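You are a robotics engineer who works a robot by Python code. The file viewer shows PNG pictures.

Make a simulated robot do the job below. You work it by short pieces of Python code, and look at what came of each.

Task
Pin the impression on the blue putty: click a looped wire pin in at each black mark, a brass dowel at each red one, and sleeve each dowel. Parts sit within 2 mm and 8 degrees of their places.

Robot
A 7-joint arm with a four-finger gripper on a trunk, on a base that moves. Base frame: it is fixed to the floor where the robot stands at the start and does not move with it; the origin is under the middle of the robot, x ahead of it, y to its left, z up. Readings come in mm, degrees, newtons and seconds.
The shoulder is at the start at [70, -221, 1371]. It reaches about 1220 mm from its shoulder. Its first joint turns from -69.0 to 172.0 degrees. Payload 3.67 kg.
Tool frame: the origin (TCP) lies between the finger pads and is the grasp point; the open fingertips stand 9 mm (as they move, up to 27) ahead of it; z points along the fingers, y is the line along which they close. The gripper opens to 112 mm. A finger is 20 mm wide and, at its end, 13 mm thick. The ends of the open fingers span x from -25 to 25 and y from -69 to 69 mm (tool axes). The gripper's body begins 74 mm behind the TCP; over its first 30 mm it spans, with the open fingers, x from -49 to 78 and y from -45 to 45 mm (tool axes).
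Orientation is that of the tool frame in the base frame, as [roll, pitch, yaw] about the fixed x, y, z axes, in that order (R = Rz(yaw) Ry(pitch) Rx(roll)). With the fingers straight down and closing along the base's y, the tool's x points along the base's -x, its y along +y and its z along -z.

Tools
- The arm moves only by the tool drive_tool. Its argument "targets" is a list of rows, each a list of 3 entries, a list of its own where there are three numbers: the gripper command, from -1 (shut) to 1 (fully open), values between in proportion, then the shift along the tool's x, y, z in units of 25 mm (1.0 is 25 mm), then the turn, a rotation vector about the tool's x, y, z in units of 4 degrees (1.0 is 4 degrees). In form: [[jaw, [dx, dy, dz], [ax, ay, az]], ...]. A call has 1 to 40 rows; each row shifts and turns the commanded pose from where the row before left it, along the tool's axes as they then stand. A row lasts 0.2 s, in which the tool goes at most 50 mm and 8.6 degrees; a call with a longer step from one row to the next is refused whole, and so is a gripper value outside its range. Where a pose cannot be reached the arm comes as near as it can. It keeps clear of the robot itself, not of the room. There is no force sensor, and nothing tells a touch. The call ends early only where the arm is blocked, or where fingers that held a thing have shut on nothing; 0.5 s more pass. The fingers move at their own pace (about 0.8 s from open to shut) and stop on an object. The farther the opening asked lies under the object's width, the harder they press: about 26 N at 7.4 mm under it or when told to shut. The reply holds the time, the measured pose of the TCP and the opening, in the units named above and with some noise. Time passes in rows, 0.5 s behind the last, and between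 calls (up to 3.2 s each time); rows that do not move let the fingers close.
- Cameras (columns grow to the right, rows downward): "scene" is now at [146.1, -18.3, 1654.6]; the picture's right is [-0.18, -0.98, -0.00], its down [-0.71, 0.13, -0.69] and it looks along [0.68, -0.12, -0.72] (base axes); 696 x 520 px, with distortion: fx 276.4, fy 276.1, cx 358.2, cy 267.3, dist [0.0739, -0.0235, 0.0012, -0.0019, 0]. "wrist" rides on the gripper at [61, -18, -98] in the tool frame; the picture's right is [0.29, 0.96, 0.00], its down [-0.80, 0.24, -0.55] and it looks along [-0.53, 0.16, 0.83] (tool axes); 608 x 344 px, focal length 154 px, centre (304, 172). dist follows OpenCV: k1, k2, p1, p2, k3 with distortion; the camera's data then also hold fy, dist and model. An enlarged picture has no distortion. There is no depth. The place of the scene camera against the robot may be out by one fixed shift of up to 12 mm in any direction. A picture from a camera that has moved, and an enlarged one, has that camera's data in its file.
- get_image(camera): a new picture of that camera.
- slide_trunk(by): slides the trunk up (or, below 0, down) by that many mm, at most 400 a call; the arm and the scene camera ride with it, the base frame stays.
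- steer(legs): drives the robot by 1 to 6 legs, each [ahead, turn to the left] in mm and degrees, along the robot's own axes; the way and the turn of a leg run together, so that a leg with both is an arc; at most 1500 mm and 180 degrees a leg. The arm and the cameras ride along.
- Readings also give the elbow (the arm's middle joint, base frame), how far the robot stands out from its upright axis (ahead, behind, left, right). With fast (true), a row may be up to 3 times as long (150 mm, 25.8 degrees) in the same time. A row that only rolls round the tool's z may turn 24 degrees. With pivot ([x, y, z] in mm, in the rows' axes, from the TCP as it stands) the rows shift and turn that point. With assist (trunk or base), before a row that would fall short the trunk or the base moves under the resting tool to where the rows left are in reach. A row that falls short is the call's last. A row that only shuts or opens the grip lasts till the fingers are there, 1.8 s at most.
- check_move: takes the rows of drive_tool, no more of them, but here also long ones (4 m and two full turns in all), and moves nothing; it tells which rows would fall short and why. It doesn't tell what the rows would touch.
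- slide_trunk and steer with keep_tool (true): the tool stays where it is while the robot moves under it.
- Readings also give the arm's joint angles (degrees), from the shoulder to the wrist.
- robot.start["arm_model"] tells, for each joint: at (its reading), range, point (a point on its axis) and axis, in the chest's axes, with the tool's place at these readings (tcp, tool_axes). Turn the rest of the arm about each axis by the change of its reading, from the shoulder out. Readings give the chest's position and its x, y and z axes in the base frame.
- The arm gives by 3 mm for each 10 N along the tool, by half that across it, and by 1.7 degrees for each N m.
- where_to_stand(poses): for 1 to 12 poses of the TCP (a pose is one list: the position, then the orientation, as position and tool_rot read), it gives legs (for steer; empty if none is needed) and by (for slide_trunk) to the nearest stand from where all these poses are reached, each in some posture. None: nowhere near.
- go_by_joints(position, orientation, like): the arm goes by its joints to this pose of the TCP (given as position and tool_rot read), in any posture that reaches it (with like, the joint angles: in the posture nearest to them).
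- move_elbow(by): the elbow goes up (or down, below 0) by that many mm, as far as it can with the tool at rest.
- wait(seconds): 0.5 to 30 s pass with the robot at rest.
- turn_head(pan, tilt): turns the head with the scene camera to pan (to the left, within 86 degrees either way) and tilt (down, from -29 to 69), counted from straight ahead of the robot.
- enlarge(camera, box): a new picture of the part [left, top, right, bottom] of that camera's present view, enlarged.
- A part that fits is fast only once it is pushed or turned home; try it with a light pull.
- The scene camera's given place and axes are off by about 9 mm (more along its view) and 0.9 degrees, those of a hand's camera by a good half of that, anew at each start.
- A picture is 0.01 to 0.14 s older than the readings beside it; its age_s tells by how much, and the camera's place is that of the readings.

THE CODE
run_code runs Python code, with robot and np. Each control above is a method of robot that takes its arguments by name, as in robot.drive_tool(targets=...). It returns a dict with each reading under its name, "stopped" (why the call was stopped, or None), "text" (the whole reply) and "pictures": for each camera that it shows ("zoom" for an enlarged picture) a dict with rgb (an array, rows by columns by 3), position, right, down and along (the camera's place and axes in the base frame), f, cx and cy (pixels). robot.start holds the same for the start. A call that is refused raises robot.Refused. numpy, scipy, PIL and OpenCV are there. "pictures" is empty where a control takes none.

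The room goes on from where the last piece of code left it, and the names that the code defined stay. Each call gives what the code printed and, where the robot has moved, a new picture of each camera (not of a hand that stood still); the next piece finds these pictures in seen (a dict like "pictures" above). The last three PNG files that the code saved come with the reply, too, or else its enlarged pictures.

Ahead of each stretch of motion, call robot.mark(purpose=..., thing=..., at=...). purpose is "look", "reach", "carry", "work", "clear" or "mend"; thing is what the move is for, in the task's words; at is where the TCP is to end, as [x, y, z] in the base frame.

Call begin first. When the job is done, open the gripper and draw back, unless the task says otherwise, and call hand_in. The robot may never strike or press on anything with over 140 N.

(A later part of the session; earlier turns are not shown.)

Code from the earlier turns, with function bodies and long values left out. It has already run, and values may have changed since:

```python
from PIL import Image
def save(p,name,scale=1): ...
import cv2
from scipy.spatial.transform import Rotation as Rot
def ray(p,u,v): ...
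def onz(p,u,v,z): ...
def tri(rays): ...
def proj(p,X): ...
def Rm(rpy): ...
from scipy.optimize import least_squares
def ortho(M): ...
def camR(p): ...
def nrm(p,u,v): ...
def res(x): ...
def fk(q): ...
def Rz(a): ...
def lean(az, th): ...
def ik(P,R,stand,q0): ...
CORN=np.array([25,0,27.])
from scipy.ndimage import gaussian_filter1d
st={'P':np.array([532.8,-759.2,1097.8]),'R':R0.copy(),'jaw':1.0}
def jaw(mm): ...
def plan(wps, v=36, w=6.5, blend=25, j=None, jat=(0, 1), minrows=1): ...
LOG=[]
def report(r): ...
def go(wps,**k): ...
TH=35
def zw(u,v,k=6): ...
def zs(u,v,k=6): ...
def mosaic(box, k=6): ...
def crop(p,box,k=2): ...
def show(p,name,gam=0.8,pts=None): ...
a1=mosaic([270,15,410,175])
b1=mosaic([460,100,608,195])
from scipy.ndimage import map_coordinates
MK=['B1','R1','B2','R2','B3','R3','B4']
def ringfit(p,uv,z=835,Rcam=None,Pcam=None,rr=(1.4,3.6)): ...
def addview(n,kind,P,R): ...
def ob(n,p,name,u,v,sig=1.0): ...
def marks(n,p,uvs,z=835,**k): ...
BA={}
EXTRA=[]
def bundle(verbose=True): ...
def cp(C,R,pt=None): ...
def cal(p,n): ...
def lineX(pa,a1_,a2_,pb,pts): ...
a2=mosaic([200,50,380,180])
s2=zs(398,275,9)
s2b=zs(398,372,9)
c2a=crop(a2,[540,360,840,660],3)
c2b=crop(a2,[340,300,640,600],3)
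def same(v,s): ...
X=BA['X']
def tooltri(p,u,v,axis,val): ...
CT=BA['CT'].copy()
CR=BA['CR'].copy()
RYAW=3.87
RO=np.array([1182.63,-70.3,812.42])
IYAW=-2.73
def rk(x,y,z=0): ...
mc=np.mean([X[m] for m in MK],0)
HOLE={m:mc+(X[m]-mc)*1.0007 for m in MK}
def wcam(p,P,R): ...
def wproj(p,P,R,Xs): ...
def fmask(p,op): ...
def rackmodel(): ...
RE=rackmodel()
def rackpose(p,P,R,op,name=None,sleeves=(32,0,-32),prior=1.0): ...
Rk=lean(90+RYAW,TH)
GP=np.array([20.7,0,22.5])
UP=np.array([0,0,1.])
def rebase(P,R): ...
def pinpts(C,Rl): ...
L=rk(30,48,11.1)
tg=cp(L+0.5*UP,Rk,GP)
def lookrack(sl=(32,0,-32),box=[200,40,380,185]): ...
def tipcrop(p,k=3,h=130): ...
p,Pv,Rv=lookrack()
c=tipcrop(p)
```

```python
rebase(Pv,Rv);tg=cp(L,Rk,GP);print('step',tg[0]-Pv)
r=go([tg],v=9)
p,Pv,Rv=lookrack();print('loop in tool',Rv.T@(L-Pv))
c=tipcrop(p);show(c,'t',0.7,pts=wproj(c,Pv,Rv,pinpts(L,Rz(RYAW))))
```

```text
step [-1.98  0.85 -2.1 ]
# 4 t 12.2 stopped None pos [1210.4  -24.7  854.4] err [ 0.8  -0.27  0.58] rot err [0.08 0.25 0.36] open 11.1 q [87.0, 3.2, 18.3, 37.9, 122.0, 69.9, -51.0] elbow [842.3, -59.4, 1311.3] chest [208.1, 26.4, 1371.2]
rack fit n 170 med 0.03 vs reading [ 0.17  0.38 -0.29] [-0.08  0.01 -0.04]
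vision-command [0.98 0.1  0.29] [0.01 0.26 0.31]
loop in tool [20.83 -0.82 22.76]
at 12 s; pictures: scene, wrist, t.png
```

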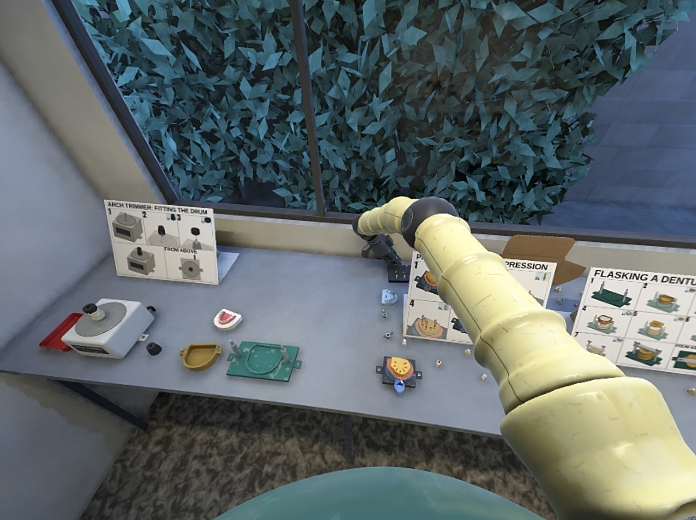

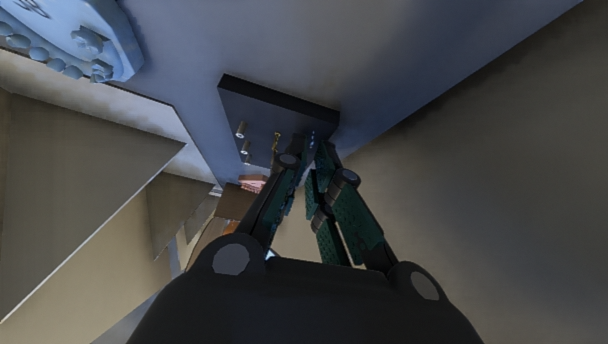

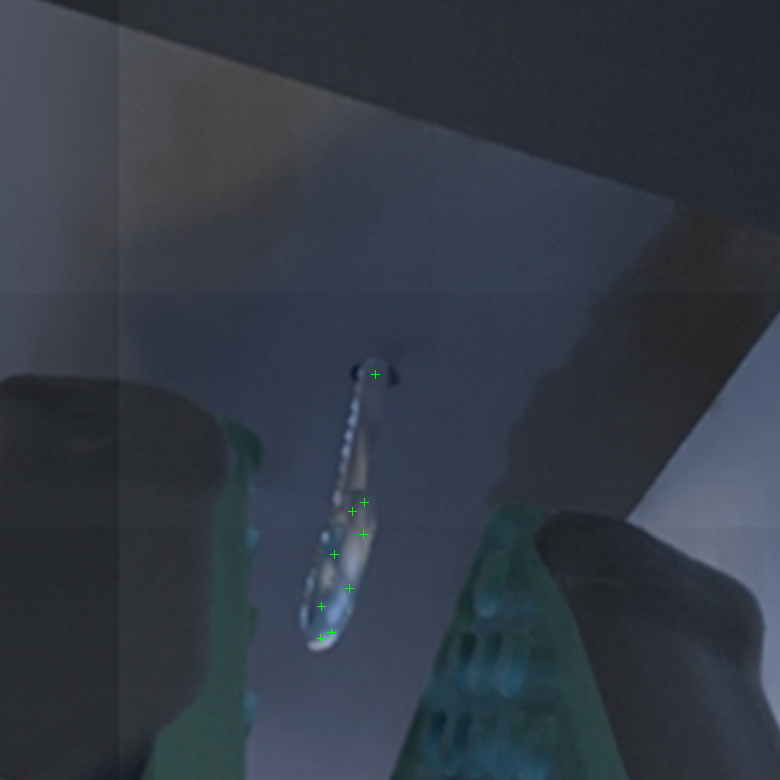

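```python
def grip(mm,extra=0):
    j=jaw(mm);r=robot.drive_tool(targets=[[j,[0,0,0],[0,0,0]]]*(1+extra));st['jaw']=j;report(r);return r
rebase(Pv,Rv)
r=robot.drive_tool(targets=[[st['jaw'],[0,-0.8/25,0],[0,0,0]],[-1,[0,0,0],[0,0,0]]]);st['jaw']=-1;st['P']=Pv+Rv@np.array([0,-0.8,0]);report(r)
p,Pv,Rv=lookrack();print('loop in tool',Rv.T@(L-Pv))
c=tipcrop(p);show(c,'t',0.7,pts=wproj(c,Pv,Rv,pinpts(L,Rz(RYAW))))
```

```text
# 5 t 12.8 stopped None pos [1208.6  -25.8  854.7] err [-1.17 -1.42  0.59] rot err [ 0.08 -0.01  0.04] open 1.1 q [87.1, 3.2, 18.3, 38.2, 121.9, 69.8, -50.9] elbow [842.3, -59.4, 1311.3] chest [208.1, 26.4, 1371.2]
rack fit n 171 med 0.02 vs reading [ 1.24  1.2  -1.15] [-0.06  0.02 -0.04]
vision-command [ 0.06 -0.22 -0.56] [0.01 0.01 0.01]
loop in tool [20.69 -0.07 22.18]
at 13 s; pictures: scene, wrist, t.png
```

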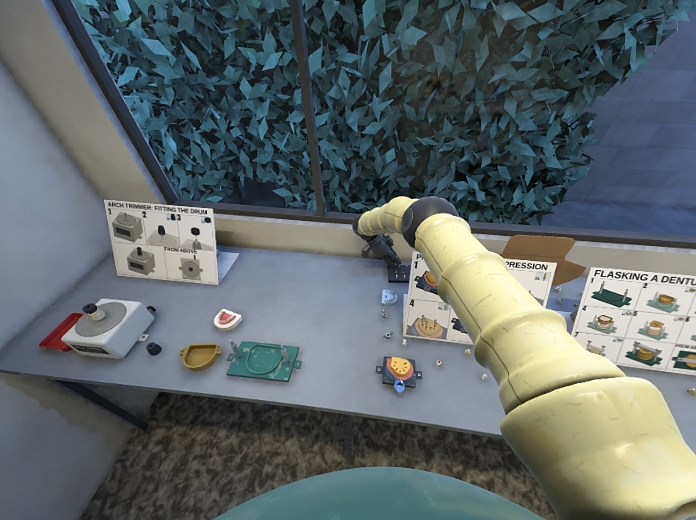

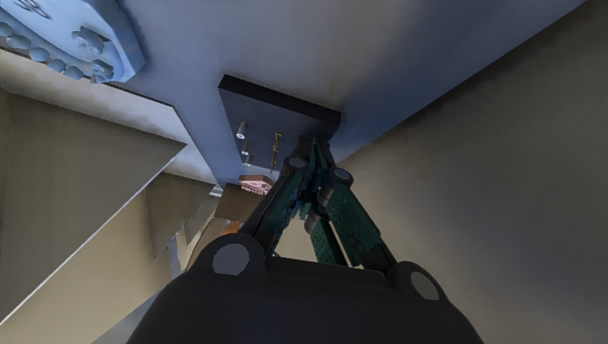

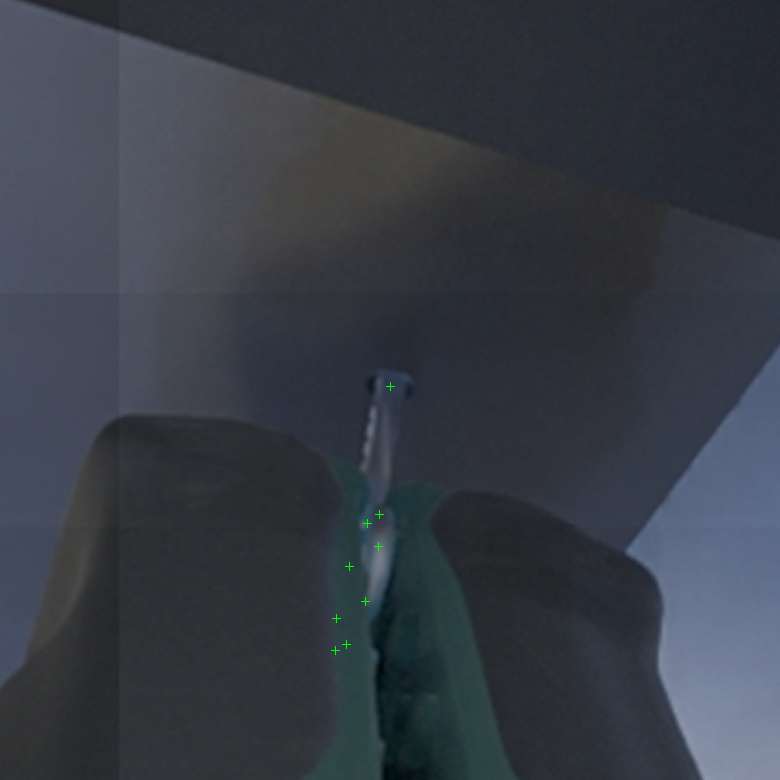

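```python
HELD=dict(c=Rv.T@(L-Pv),d=Rv.T@(-UP))
Ri=lean(90+IYAW,TH);Rmid=lean(90,TH)
def carry(tg,lift=16,Rm_=None):
    P,R=st['P'].copy(),st['R'].copy();C=P+R@CORN
    r1,P1,R1,_=plan([(P+lift*UP,R)],v=8)
    r1=[[st['jaw'],(R.T@UP*d/25).tolist(),[0,0,0]] for d in(2.5,5.5,lift-8)]
    rebase(P1,R1);Ct=tg[0]+tg[1]@CORN
    w=[cp((C[0],C[1]+3,858),R)]
    if C[1]<-45: w.append(cp((C[0]-25,-15,880),R))
    w+=[cp((1085,15,890),Rmid),cp((880,15,905),Rmid if Rm_ is None else Rm_),cp((Ct[0]+12,Ct[1]+6,Ct[2]+22),tg[1]),tg]
    r2,P2,R2,path=plan(w,v=42,blend=24)
    r=robot.drive_tool(targets=r1+r2);rebase(P2,R2);report(r)
    if r['stopped']: print(r['text'])
def imppose(p,P,R,op,use=MK,name='t',prior=1.0):
    Pi,Ri_=P.copy(),R.copy();m=fmask(p,op)
    # coarse 2-D shift by ring darkness
    G=cv2.GaussianBlur(p['rgb'][...,1].astype(np.float32),(0,0),1.0);an=np.radians(np.arange(0,360,15));A=[];B=[]
    for k in use:
        r0=2.3 if k[0]=='B' else 2.65;cs=np.c_[np.cos(an),np.sin(an),0*an]
        A.append(wproj(p,P,R,HOLE[k]+r0*cs));B.append(wproj(p,P,R,HOLE[k]+(r0+0.9)*cs))
    A=np.vstack(A);B=np.vstack(B);ok=m[np.clip(A[:,1],0,m.shape[0]-1).astype(int),np.clip(A[:,0],0,m.shape[1]-1).astype(int)]==0;A=A[ok];B=B[ok]
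    best=max(((map_coordinates(G,[B[:,1]+dv,B[:,0]+du],order=0)-map_coordinates(G,[A[:,1]+dv,A[:,0]+du],order=0)).sum(),du,dv) for du in range(-25,26) for dv in range(-25,26))
    dist=np.linalg.norm(mc-(P+R@CT));P=P-R@CR@np.array([best[1],best[2],0])*dist/p['f']
    # ring edges: outer edge (dark inside), inner edge (dark outside)
    Xs=[];Ns=[];Cl=[];an=np.radians(np.arange(0,360,8))
    for k in use:
        for e in(0,1):
            for a in an: Xs.append(HOLE[k]);Ns.append([np.cos(a),np.sin(a),0]);Cl.append((k[0]=='R')*2+e)
    Xs=np.array(Xs);Ns=np.array(Ns);Cl=np.array(Cl);pol=1-2*(Cl%2);rad=RAD.copy();Ts=np.c_[-Ns[:,1],Ns[:,0],Ns[:,2]]
    G=cv2.GaussianBlur(p['rgb'][...,1].astype(np.float32),(0,0),0.5);H,Wd=G.shape;x=np.r_[P-Pi,0,0,0,rad]
    rgb=p['rgb'].astype(float)
    for sr,fs in((6,1.5),(3,0.7),(1.5,0.3)):
        Y=Xs+Ns*rad[Cl][:,None];u=wproj(p,P,R,Y);t=wproj(p,P,R,Y+0.05*Ts)-u;t/=np.linalg.norm(t,axis=1)[:,None];n=np.c_[-t[:,1],t[:,0]]
        n*=np.sign(((wproj(p,P,R,Y+0.05*Ns)-u)*n).sum(1))[:,None]
        ss=np.arange(-sr-1,sr+1.01,0.125);S=u[:,None]+n[:,None]*ss[None,:,None];I=map_coordinates(G,[S[...,1],S[...,0]],order=3,mode='nearest')
        g=(gaussian_filter1d(I,3,axis=1,order=1,mode='nearest')*8*pol[:,None])[:,8:-8];k=g.argmax(1);e=u+n*ss[8:-8][k][:,None]
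        ok=(g.max(1)>0.45*np.percentile(g.max(1),85))&(k>0)&(k<g.shape[1]-1)&(e[:,0]>4)&(e[:,0]<Wd-5)&(e[:,1]>4)&(e[:,1]<H-5)
        ok[ok]&=m[e[ok,1].astype(int),e[ok,0].astype(int)]==0
        def f(x):
            Rn=Rot.from_rotvec(x[3:6]).as_matrix()@Ri_
            return np.r_[((wproj(p,Pi+x[:3],Rn,(Xs+Ns*x[6:][Cl][:,None])[ok])-e[ok])*n[ok]).sum(1),np.tile(x[3:6]/0.0015*prior*0.2,6),np.tile(x[:3]/1.0*0.08,6),(x[6:]-RAD)*3]
        s=least_squares(f,x,loss='cauchy',f_scale=fs,x_scale=[1,1,1,.005,.005,.005,.1,.1,.1,.1]);x=s.x
        P=Pi+x[:3];R=Rot.from_rotvec(x[3:6]).as_matrix()@Ri_;rad=x[6:]
    print('imp fit n',ok.sum(),'med',np.median(np.abs(s.fun)).round(2),'vs reading',x[:3],np.degrees(x[3:6]),'rad',rad)
    if name: show(p,name,pts=e[ok][::6])
    return P,R
RAD=np.array([2.75,1.95,3.1,2.3])
Pt,Rt=imppose(a1,LOG[1]['Pm'],LOG[1]['Rm'],16,name=None)
def lookimp(use=MK,box=[235,70,395,176],name='t'):
    p=mosaic(box);P,R=imppose(p,LOG[-1]['Pm'],LOG[-1]['Rm'],LOG[-1]['op'],use,name)
    LOG[-1].update(Pv=P,Rv=R,p=p);print('vision-command',P-st['P'],np.degrees(Rot.from_matrix(R@st['R'].T).as_rotvec()));return p,P,R
rebase(Pv,Rv);hole='B4'
tg=cp(HOLE[hole]+(17.1+7)*UP,Ri,HELD['c'])
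robot.mark(purpose='carry',thing='looped wire pin',at=tg[0].tolist())
carry(tg)
p,Pv,Rv=lookimp();print('loop rel hole',Pv+Rv@HELD['c']-HOLE[hole],Rv@HELD['d'])
c=tipcrop(p);show(c,'c',0.7,pts=wproj(c,Pv,Rv,[Pv+Rv@(HELD['c']+HELD['d']*l) for l in(11.1,14,16,18)]))
```

```text
imp fit n 572 med 0.04 vs reading [0.02 0.52 0.41] [ 0.03 -0.01  0.04] rad [2.64 1.72 3.01 2.06]
# 6 t 16.9 stopped None pos [761.5 -62.6 900.9] err [-2.18  0.9  -1.21] rot err [-0.01 -0.25 -0.2 ] open 1.1 q [115.4, -6.2, 10.2, 119.1, 109.5, 39.6, 10.2] elbow [782.8, 11.3, 1560.9] chest [207.6, 26.5, 1371.3]
imp fit n 577 med 0.12 vs reading [-1.38  0.31 -0.48] [0.05 0.09 0.16] rad [2.68 1.68 3.03 2.02]
vision-command [-3.57  1.21 -1.69] [ 0.03 -0.15 -0.04]
loop rel hole [-3.48  1.23 22.42] [ 0.01 -0.   -1.  ]
at 17 s; pictures: scene, wrist, t.png, c.png
```

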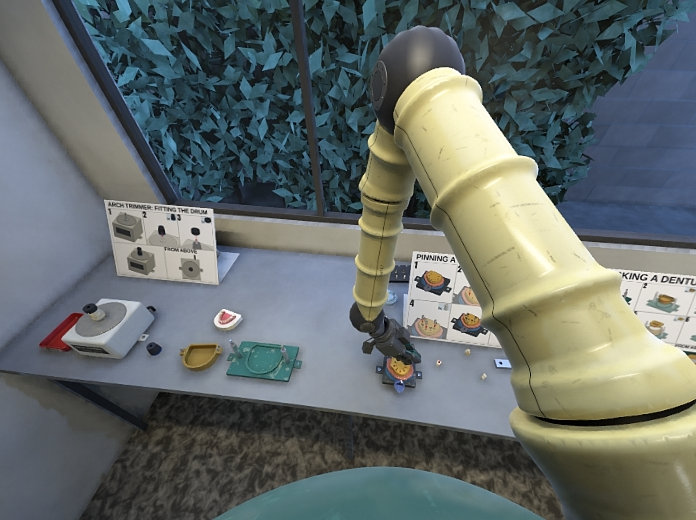

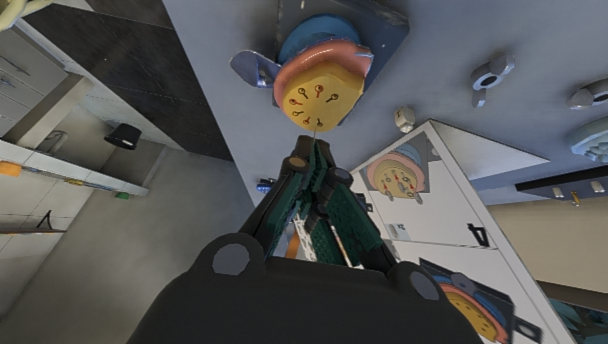

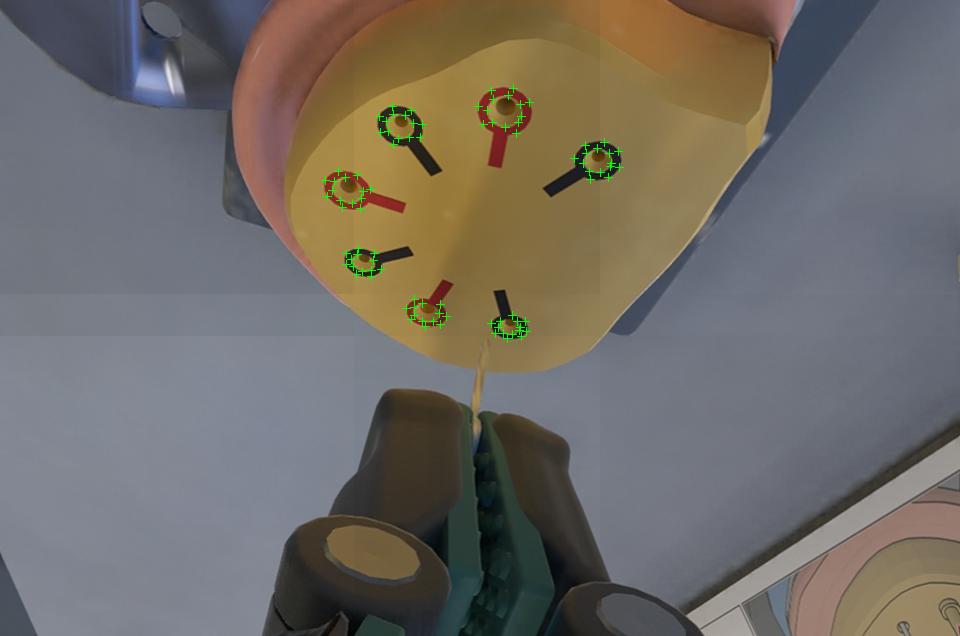

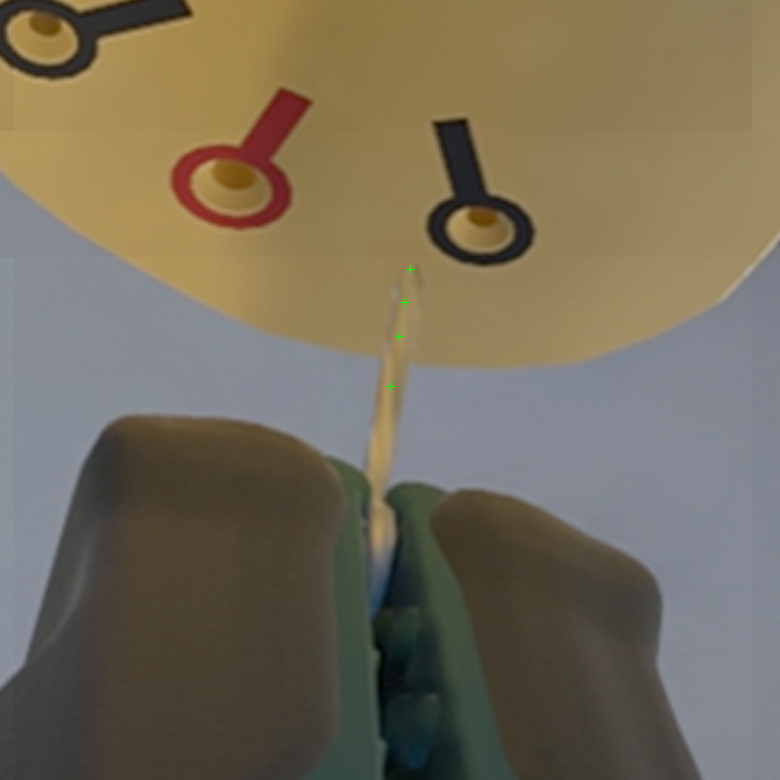

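```python
RAD=np.array([2.66,1.70,3.02,2.04])
HELD['tip']=HELD['c']+18*HELD['d']
def totip(h,R,v=6,off=(0,0,0),**k):
    rebase(Pv,Rv);tg=cp(HOLE[hole]+h*UP+off,R,HELD['tip']);print('step',tg[0]-Pv);return go([tg],v=v,**k)
def chk(use=MK,ls=(0,-7)):
    global p,Pv,Rv,c
    p,Pv,Rv=lookimp(use,name=None);print('tip rel hole',Pv+Rv@HELD['tip']-HOLE[hole],'tilt',np.degrees((Rv@HELD['d'])[:2]))
    c=tipcrop(p);show(c,'c',0.8,pts=wproj(c,Pv,Rv,[Pv+Rv@(HELD['tip']+HELD['d']*l) for l in ls]))
totip(1.5,Rv,minrows=2);chk()
```

```text
step [ 3.35 -1.23 -2.92]
# 7 t 17.5 stopped None pos [764.2 -64.4 896.9] err [ 0.73 -0.89 -0.6 ] rot err [-0.03  0.15 -0.13] open 1.1 q [115.0, -5.9, 10.1, 118.5, 109.5, 39.8, 9.7] elbow [784.1, 10.5, 1555.7] chest [208.0, 26.4, 1371.3]
imp fit n 566 med 0.12 vs reading [-0.6   0.99  0.22] [ 0.03 -0.04  0.08] rad [2.68 1.68 3.03 2.02]
vision-command [ 0.13  0.1  -0.38] [-0.01  0.11 -0.05]
tip rel hole [0.05 0.09 1.12] tilt [ 0.31 -0.02]
at 18 s; pictures: scene, wrist, c.png
```

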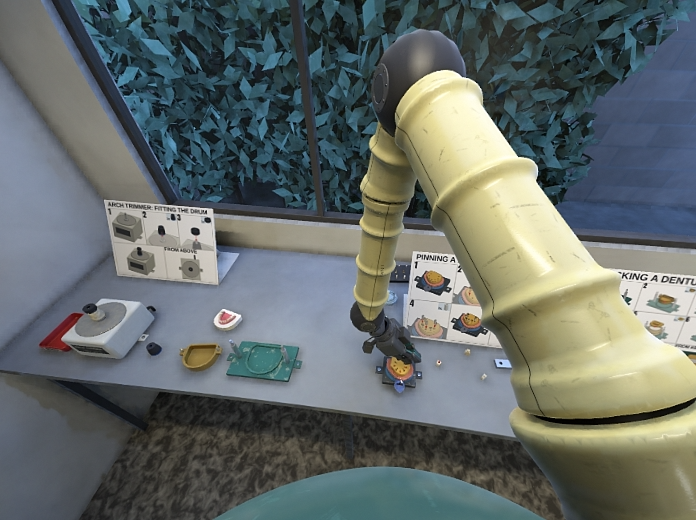

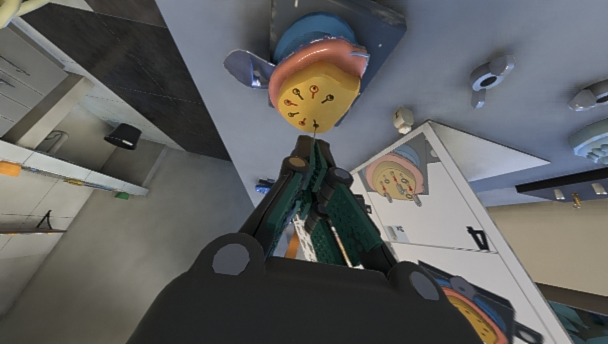

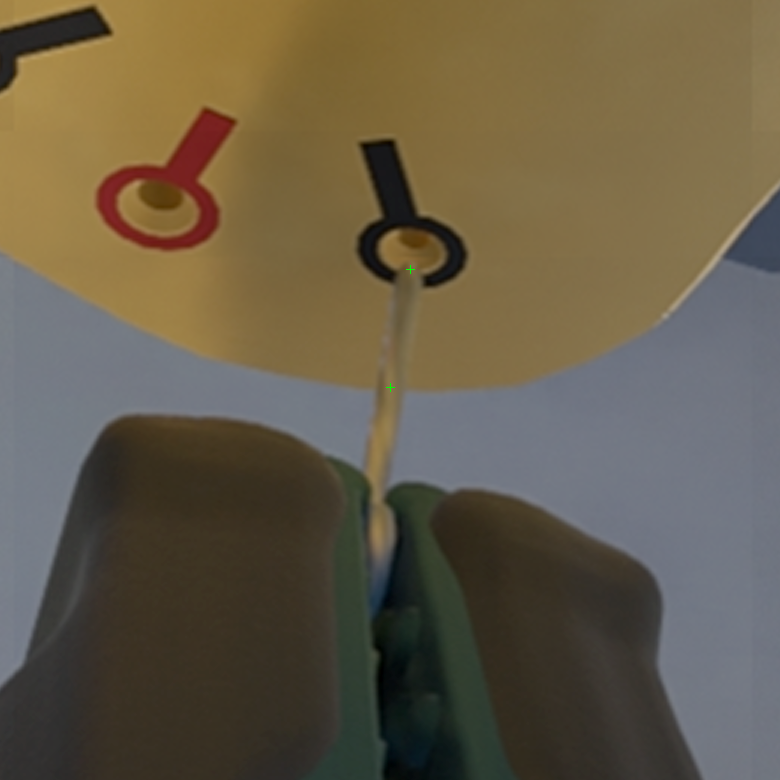

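```python
robot.mark(purpose='work',thing='looped wire pin',at=cp(HOLE[hole]-7*UP,Rv,HELD['tip'])[0].tolist())
totip(-7,Rv,v=2.6);chk()
```

```text
step [-0.05 -0.09 -8.12]
# 8 t 19.0 stopped None pos [764.4 -63.5 890.8] err [0.85 0.01 1.8 ] rot err [-0.03 -0.04 -0.12] open 1.1 q [114.4, -6.1, 9.9, 118.1, 109.2, 39.5, 10.2] elbow [790.3, 9.6, 1552.3] chest [207.6, 26.5, 1371.3]
imp fit n 543 med 0.12 vs reading [-0.83  0.11  0.52] [ 0.07 -0.04  0.14] rad [2.68 1.68 3.03 2.02]
vision-command [0.02 0.11 2.32] [ 0.03 -0.07  0.02]
tip rel hole [ 0.08  0.14 -4.68] tilt [0.38 0.01]
at 19 s; pictures: scene, wrist, c.png
```

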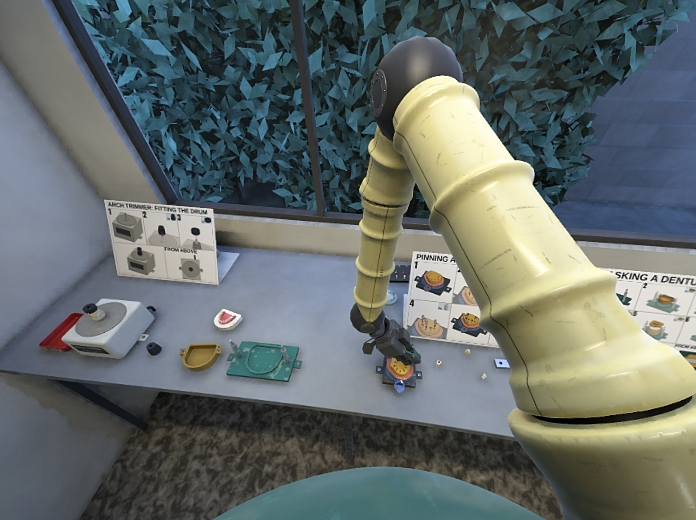

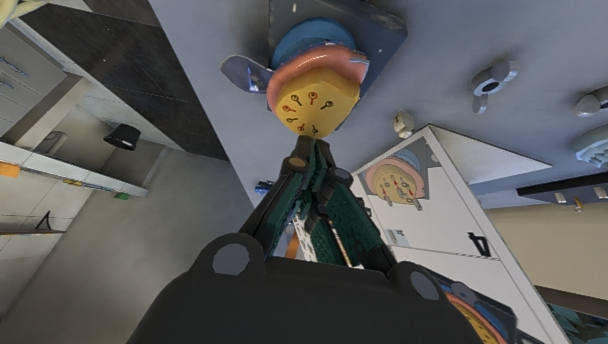

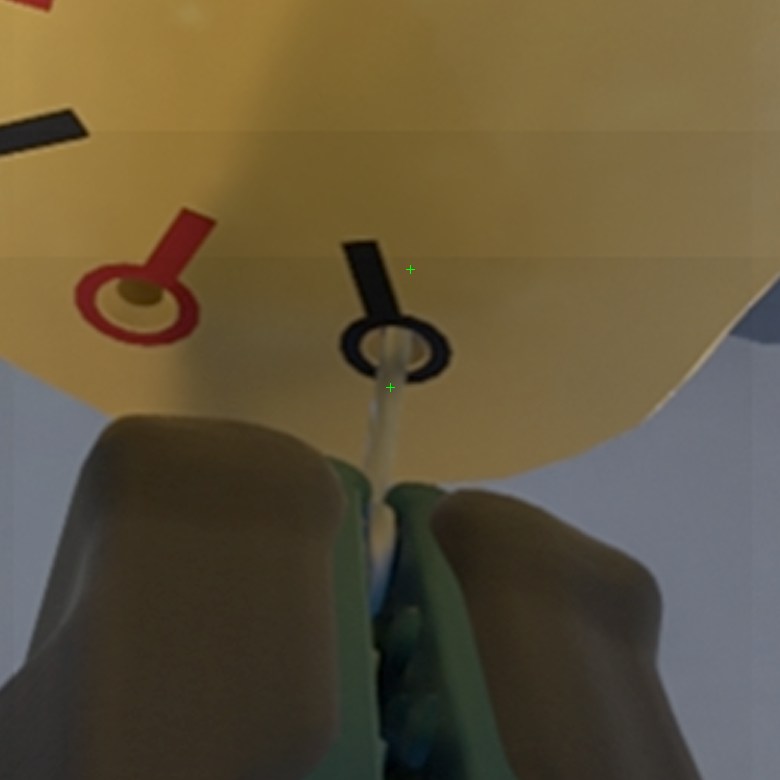

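```python
def dz(d,v=2.0,**k): return go([(st['P']+d*UP,st['R'])],v=v,**k)
dz(-3);chk()
```

```text
# 9 t 19.6 stopped None pos [764.1 -64.2 888.3] err [ 0.55 -0.69  2.3 ] rot err [-0.03  0.04 -0.18] open 1.1 q [114.0, -6.0, 9.9, 117.8, 109.2, 39.7, 10.0] elbow [785.5, 11.0, 1547.6] chest [208.8, 26.3, 1371.8]
imp fit n 488 med 0.12 vs reading [-0.3   0.92  0.23] [-0.04 -0.    0.24] rad [2.68 1.68 3.03 2.02]
vision-command [0.24 0.23 2.52] [-0.07  0.04  0.06]
tip rel hole [ 0.21  0.17 -7.48] tilt [ 0.27 -0.09]
at 20 s; pictures: scene, wrist, c.png
```

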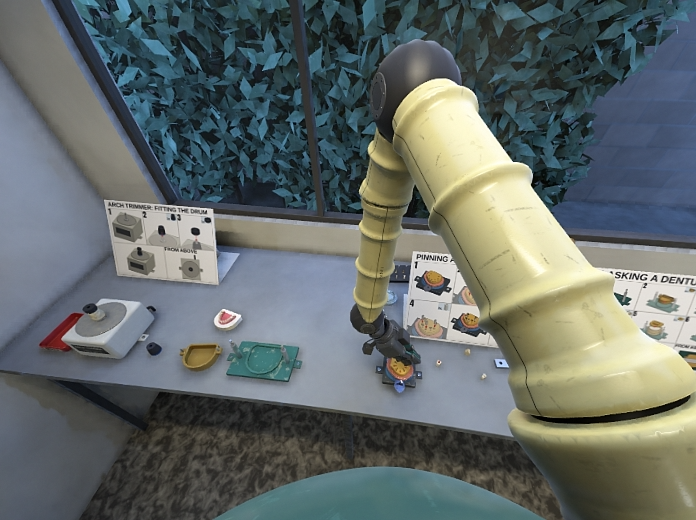

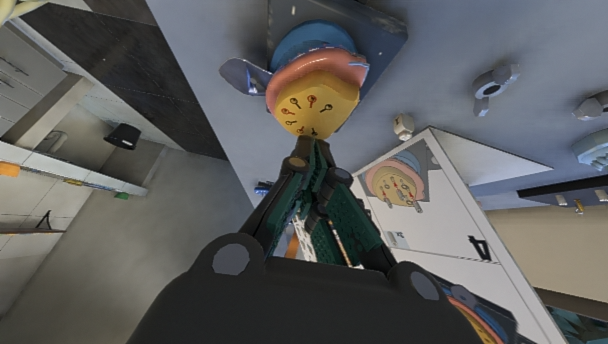

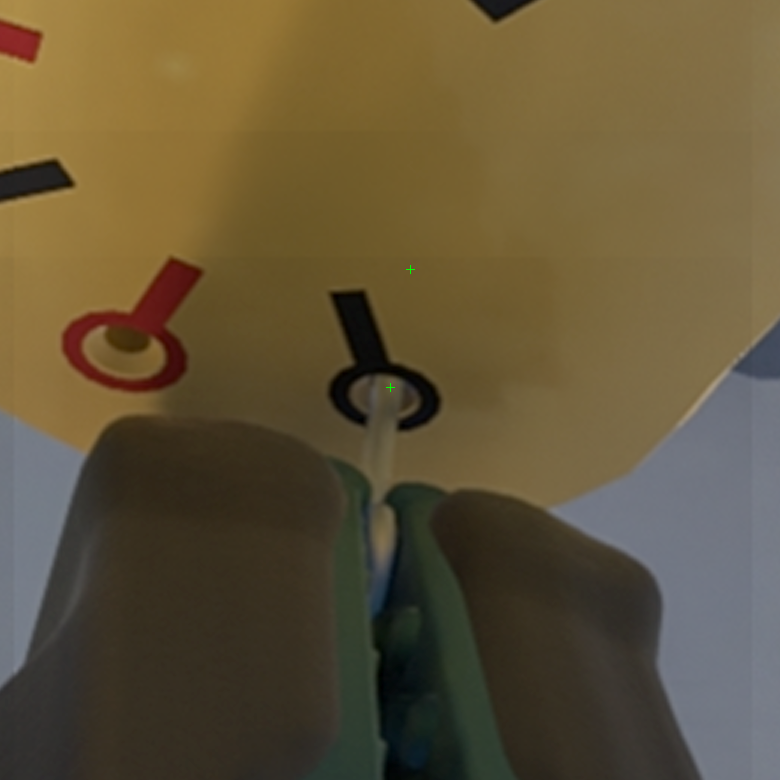

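```python
dz(-2);chk()
```

```text
# 10 t 19.9 stopped None pos [764.  -64.2 888.1] err [ 0.45 -0.69  4.1 ] rot err [ 0.06 -0.12 -0.07] open 1.1 q [114.0, -6.1, 9.8, 117.8, 109.1, 39.5, 10.2] elbow [785.9, 13.3, 1545.1] chest [208.8, 26.1, 1371.9]
imp fit n 493 med 0.12 vs reading [-0.25  0.86  0.31] [-0.02  0.09  0.1 ] rad [2.68 1.67 3.03 2.02]
vision-command [0.2  0.16 4.41] [ 0.04 -0.03  0.03]
tip rel hole [ 0.22  0.2  -7.59] tilt [0.35 0.02]
at 20 s; pictures: scene, wrist, c.png
```

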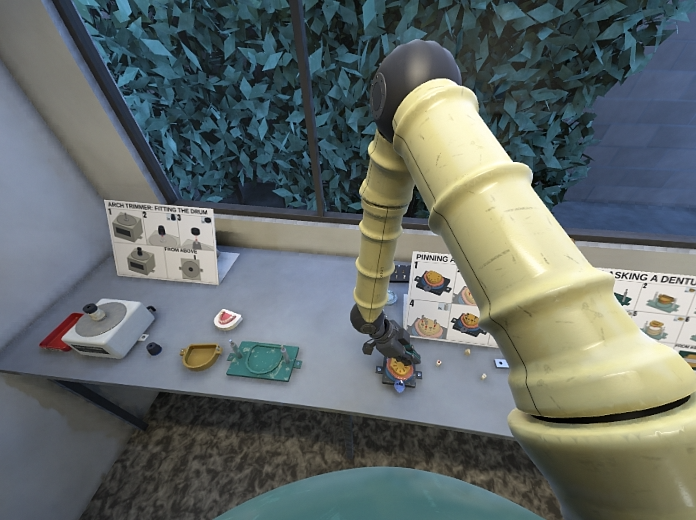

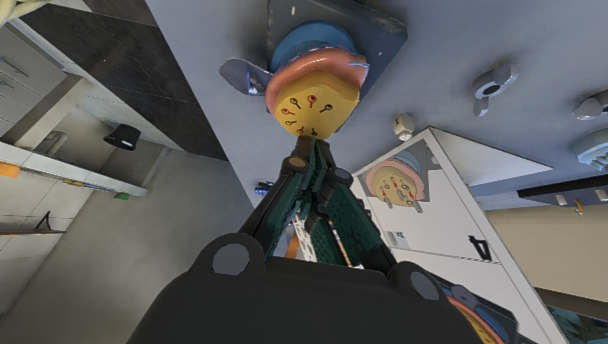

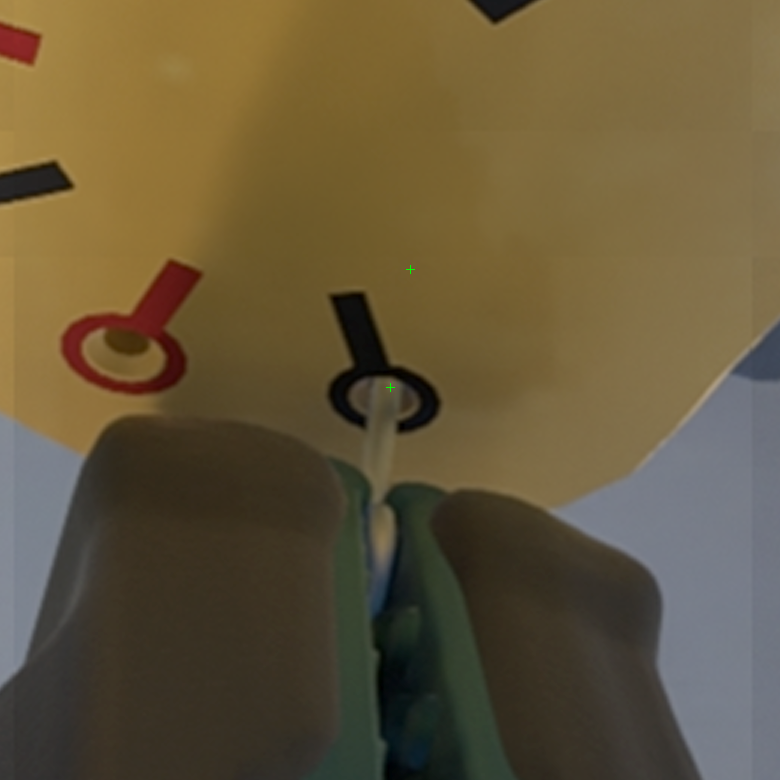

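```python
dz(6.0,v=3);chk()
```

```text
# 11 t 20.6 stopped None pos [763.7 -64.1 890.2] err [ 0.15 -0.59  0.2 ] rot err [ 0.07 -0.04 -0.02] open 1.1 q [114.2, -6.0, 9.9, 118.1, 109.0, 39.6, 10.2] elbow [787.6, 9.7, 1548.7] chest [210.2, 26.9, 1370.4]
imp fit n 524 med 0.12 vs reading [ 0.01  0.72 -0.69] [-0.01  0.07  0.08] rad [2.68 1.68 3.03 2.02]
vision-command [ 0.16  0.13 -0.49] [0.06 0.03 0.05]
tip rel hole [ 0.13  0.18 -6.49] tilt [0.28 0.04]
at 21 s; pictures: scene, wrist, c.png
```

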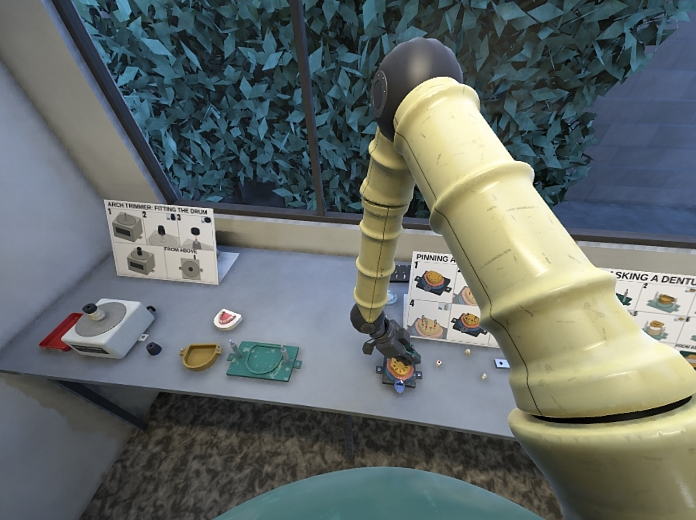

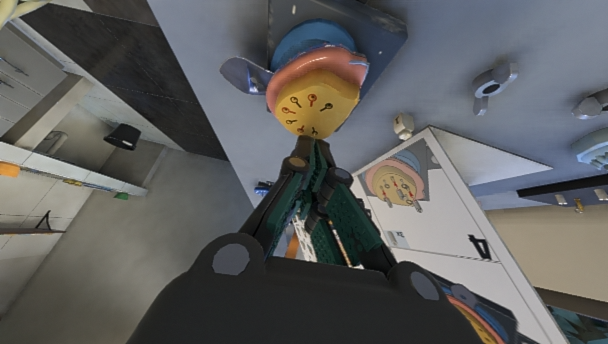

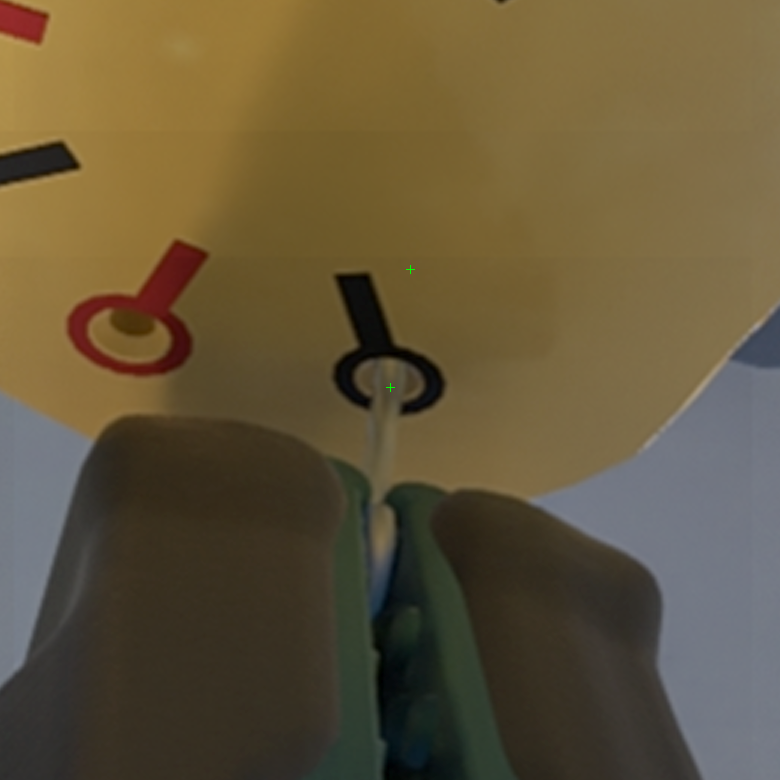

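```python
dz(1.0,v=3);chk()
```

```text
# 12 t 21.1 stopped None pos [765.6 -64.3 891.5] err [ 2.05 -0.79  0.5 ] rot err [-0.02  0.21 -0.1 ] open 1.8 q [114.4, -5.8, 10.0, 118.1, 109.2, 39.7, 9.8] elbow [791.0, 8.3, 1552.3] chest [209.9, 26.9, 1370.6]
imp fit n 558 med 0.12 vs reading [-1.46  0.85 -0.29] [ 0.09 -0.03  0.15] rad [2.68 1.68 3.03 2.02]
vision-command [0.58 0.06 0.2 ] [0.07 0.17 0.05]
tip rel hole [ 0.43  0.12 -4.79] tilt [0.14 0.05]
at 21 s; pictures: scene, wrist, c.png
```

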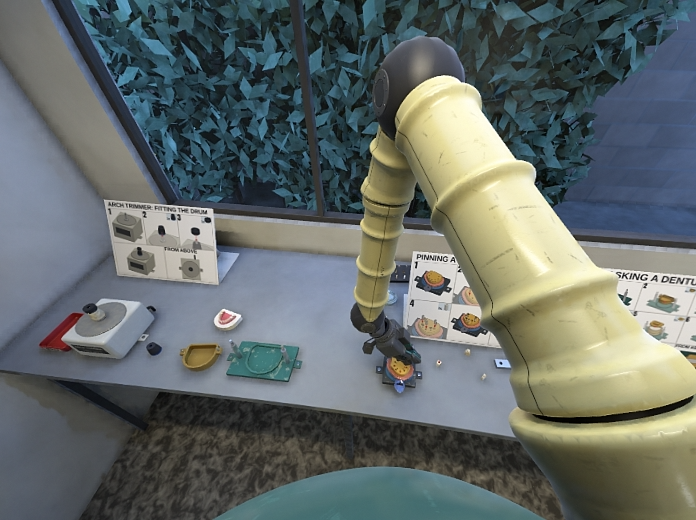

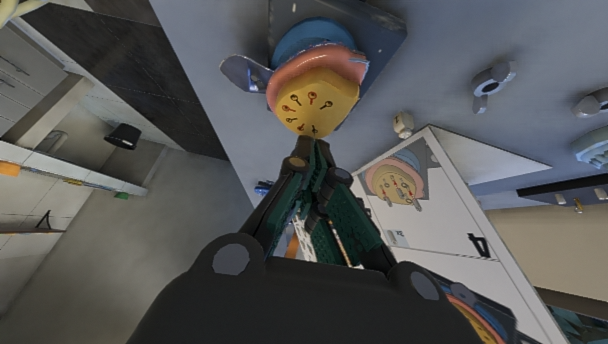

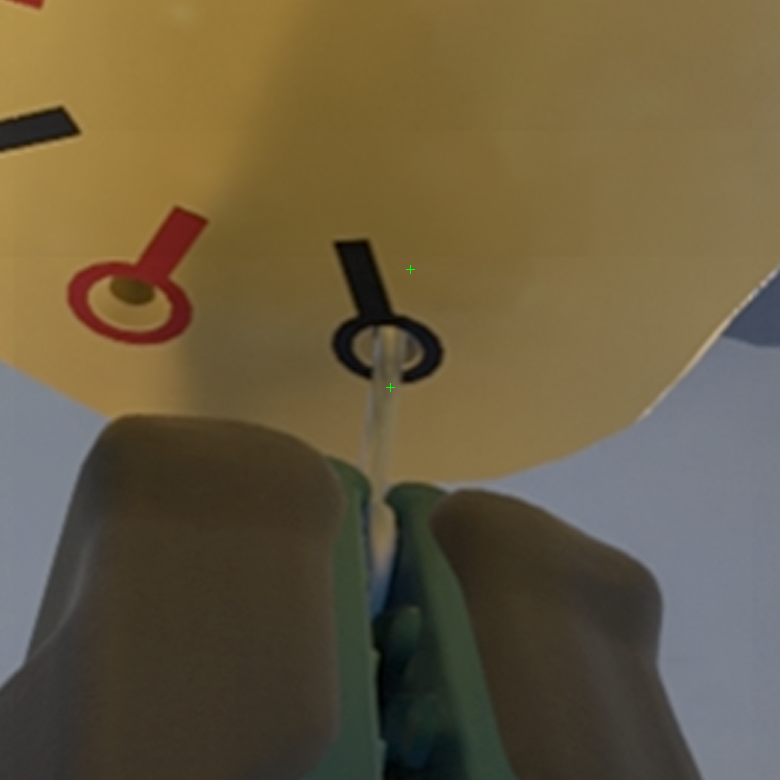

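```python
k1=mosaic([350,125,460,225]);k2=mosaic([410,250,560,344])
k1['rgb']=k1['rgb'];
def cardrect(p,P,R,u0,u1,v0,v1,s=8):
    ex=np.array([np.sin(np.radians(-3.0)),-np.cos(np.radians(-3.0)),0]);ey=X['cardtl']-X['cardbl'];ey-=ex*(ey@ex);ey/=np.linalg.norm(ey)
    U,V=np.meshgrid(np.arange(u0,u1,1/s),np.arange(v1,v0,-1/s));Y=X['cardbl']+U[...,None]*ex+V[...,None]*ey
    uv=wproj(p,P,R,Y.reshape(-1,3)).reshape(*U.shape,2).astype(np.float32)
    return cv2.remap(p['rgb'],uv[...,0],uv[...,1],cv2.INTER_CUBIC)
Image.fromarray(cardrect(k1,Pv,Rv,25,115,15,105,11)).save('k1.png')
k3=zs(466,322,12)
```

```text
at 21 s; pictures: k1.png
```

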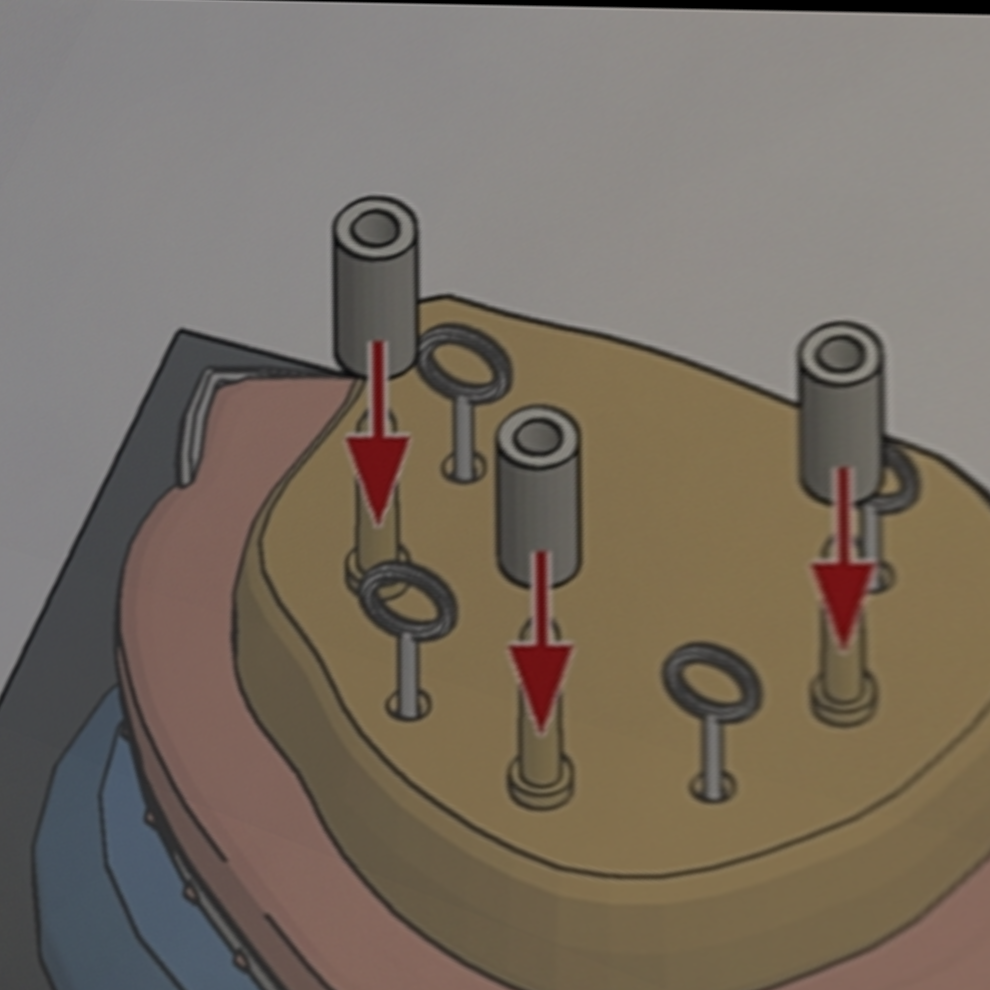

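```python
robot.mark(purpose='work',thing='looped wire pin',at=cp(HOLE[hole]-7*UP,Rv,HELD['tip'])[0].tolist())
totip(0.8,Rv,v=4);chk()
totip(-7,Rv,v=3);chk()
dz(-4,v=2.5);chk()
```

```text
step [-0.43 -0.12  5.59]
# 13 t 21.8 stopped None pos [763.7 -63.7 899.9] err [-0.   -0.13  3.1 ] rot err [-0.11 -0.38 -0.06] open 1.3 q [115.3, -5.7, 10.2, 118.7, 109.3, 40.0, 9.9] elbow [783.7, 8.7, 1559.9] chest [210.1, 26.0, 1371.8]
imp fit n 573 med 0.12 vs reading [ 0.61  0.09 -0.34] [0.06 0.03 0.04] rad [2.68 1.67 3.03 2.02]
vision-command [ 0.6  -0.04  2.76] [-0.05 -0.35 -0.02]
tip rel hole [ 0.9  -0.09  3.56] tilt [ 0.48 -0.  ]
step [ -0.9    0.09 -10.56]
# 14 t 23.3 stopped None pos [764.1 -63.8 888.3] err [ 0.69 -0.27 -0.7 ] rot err [-0.26  0.06 -0.1 ] open 1.3 q [114.2, -6.6, 9.6, 118.0, 109.4, 39.3, 10.2] elbow [786.3, 16.2, 1549.5] chest [208.8, 26.4, 1371.7]
imp fit n 517 med 0.11 vs reading [-0.84  0.33  0.82] [ 0.1  -0.01  0.09] rad [2.68 1.68 3.03 2.01]
vision-command [-0.15  0.05  0.12] [-0.16  0.06 -0.  ]
tip rel hole [-0.2  -0.08 -6.89] tilt [ 0.43 -0.16]
# 15 t 24.1 stopped None pos [763.2 -63.1 887.1] err [-0.21  0.43  2.1 ] rot err [-0.27 -0.1  -0.08] open 1.3 q [113.9, -6.6, 9.6, 117.8, 109.3, 39.3, 10.3] elbow [788.3, 13.5, 1546.4] chest [208.3, 26.3, 1371.8]
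imp fit n 448 med 0.12 vs reading [0.13 0.03 0.36] [0.1  0.06 0.08] rad [2.68 1.67 3.03 2.02]
vision-command [-0.08  0.46  2.46] [-0.17 -0.04  0.  ]
tip rel hole [-0.05  0.32 -8.55] tilt [ 0.52 -0.17]
at 24 s; pictures: scene, wrist, c.png
```

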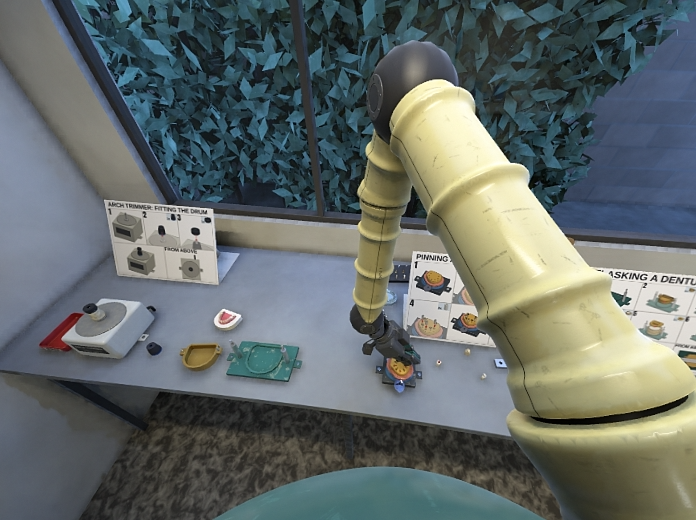

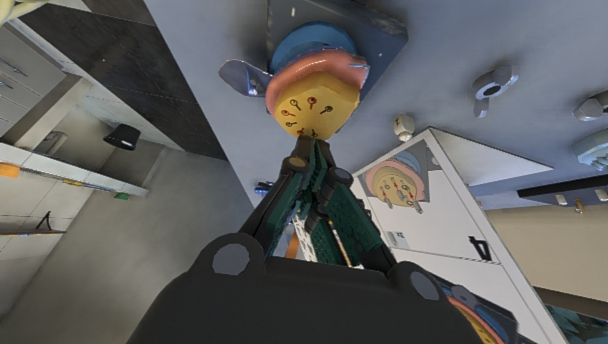

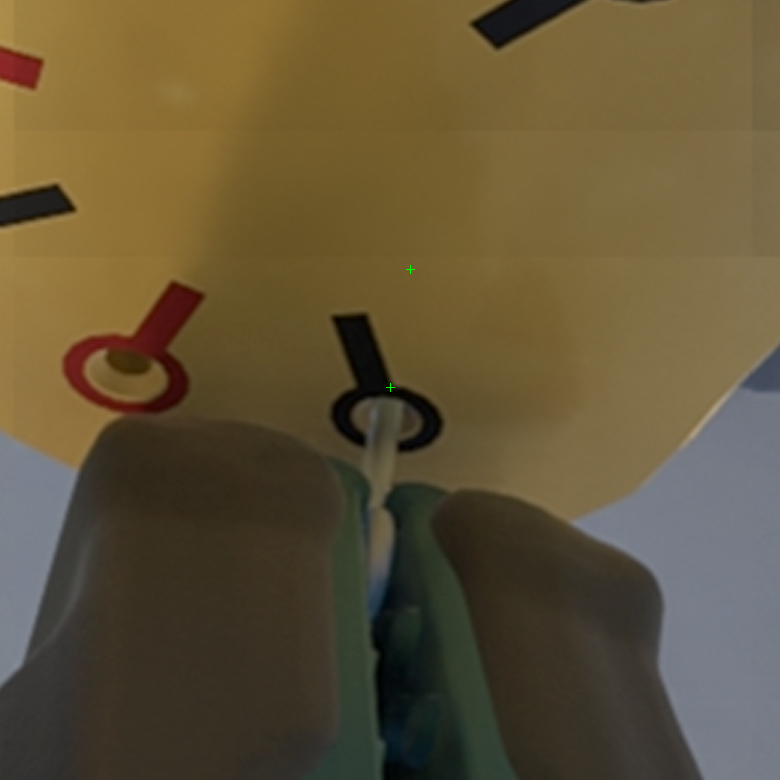

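```python
def reg(a,b,box):
    l,t,r_,bb=box
    def pre(q):
        g=q['rgb'].astype(np.float32).mean(2);g=cv2.GaussianBlur(g,(0,0),2.0);return np.hypot(cv2.Sobel(g,cv2.CV_32F,1,0),cv2.Sobel(g,cv2.CV_32F,0,1))
    A=pre(a)[t:bb,l:r_];B=pre(b)[t-14:bb+14,l-14:r_+14];M=cv2.matchTemplate(B,A,cv2.TM_CCOEFF_NORMED);j,i=np.unravel_index(M[1:-1,1:-1].argmax(),M[1:-1,1:-1].shape);j+=1;i+=1
    f=lambda a,b,c:0.5*(a-c)/(a-2*b+c)
    return np.array([i-14+f(*M[j,i-1:i+2]),j-14+f(*M[j-1:j+2,i]),M[j,i]])
ref=tipcrop(LOG[7]['p']);ims=[]
for i in range(5,16):
    q=tipcrop(LOG[i]['p']);print(i,'L',reg(ref,q,(60,400,300,480)),'R',reg(ref,q,(480,480,690,640)),'loop',reg(ref,q,(366,490,398,620)),'chest',LOG[i]['r']['chest position'],LOG[i]['r']['trunk travel left (down, up)'],'age',LOG[i]['p']['age_s'],'Pv',LOG[i]['Pv'])
    if i>=7: ims.append(cv2.resize(q['rgb'][300:640,330:440],None,fx=1.3,fy=2.5,interpolation=cv2.INTER_CUBIC))
Image.fromarray(np.hstack(ims)).save('t.png')
```

```text
5 L [-0.73  0.06  0.84] R [0.76 0.84 0.61] loop [-3.65 47.84  0.33] chest [208.1, 26.4, 1371.2] [-819.0, 21.0] age 0.035 Pv [1209.84  -24.6   853.55]
6 L [0.24 0.23 1.  ] R [-0.22  0.12  1.  ] loop [ 0.2  -0.08  0.98] chest [207.6, 26.5, 1371.3] [-819.0, 21.0] age 0.043 Pv [760.12 -62.29 900.42]
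7 L [-0.  0.  1.] R [-0.  0.  1.] loop [-0.    0.01  1.  ] chest [208.0, 26.4, 1371.3] [-819.0, 21.0] age 0.024 Pv [763.6  -63.41 897.12]
8 L [0.26 0.33 0.92] R [-0.26  0.11  0.99] loop [-0.04 -0.05  0.93] chest [207.6, 26.5, 1371.3] [-819.0, 21.0] age 0.038 Pv [763.57 -63.39 891.32]
9 L [-0.31  0.67  0.81] R [-0.23  0.11  0.96] loop [0.26 0.07 0.91] chest [208.8, 26.3, 1371.8] [-819.0, 21.0] age 0.036 Pv [763.8  -63.28 888.53]
10 L [-0.38  0.65  0.81] R [-0.27  0.17  0.96] loop [0.19 0.22 0.91] chest [208.8, 26.1, 1371.9] [-819.0, 21.0] age 0.052 Pv [763.75 -63.34 888.41]
11 L [0.03 0.39 0.85] R [-0.13  0.08  0.97] loop [ 0.14 -0.01  0.93] chest [210.2, 26.9, 1370.4] [-819.0, 21.0] age 0.051 Pv [763.71 -63.38 889.51]
12 L [-0.19  0.06  0.92] R [ 0.03 -0.01  0.99] loop [0.51 0.87 0.9 ] chest [209.9, 26.9, 1370.6] [-819.0, 21.0] age 0.05 Pv [764.14 -63.45 891.21]
13 L [0.05 0.12 1.  ] R [-0.13  0.07  1.  ] loop [0.04 0.31 0.98] chest [210.1, 26.0, 1371.8] [-819.0, 21.0] age 0.048 Pv [764.31 -63.61 899.56]
14 L [-0.27  0.56  0.83] R [-0.2   0.1   0.97] loop [-0.24 -1.07  0.87] chest [208.8, 26.4, 1371.7] [-819.0, 21.0] age 0.044 Pv [763.26 -63.47 889.12]
15 L [-2.    1.84  0.58] R [0.52 0.39 0.94] loop [-1.2   3.85  0.89] chest [208.3, 26.3, 1371.8] [-819.0, 21.0] age 0.043 Pv [763.33 -63.07 887.46]
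at 24 s; pictures: t.png
```

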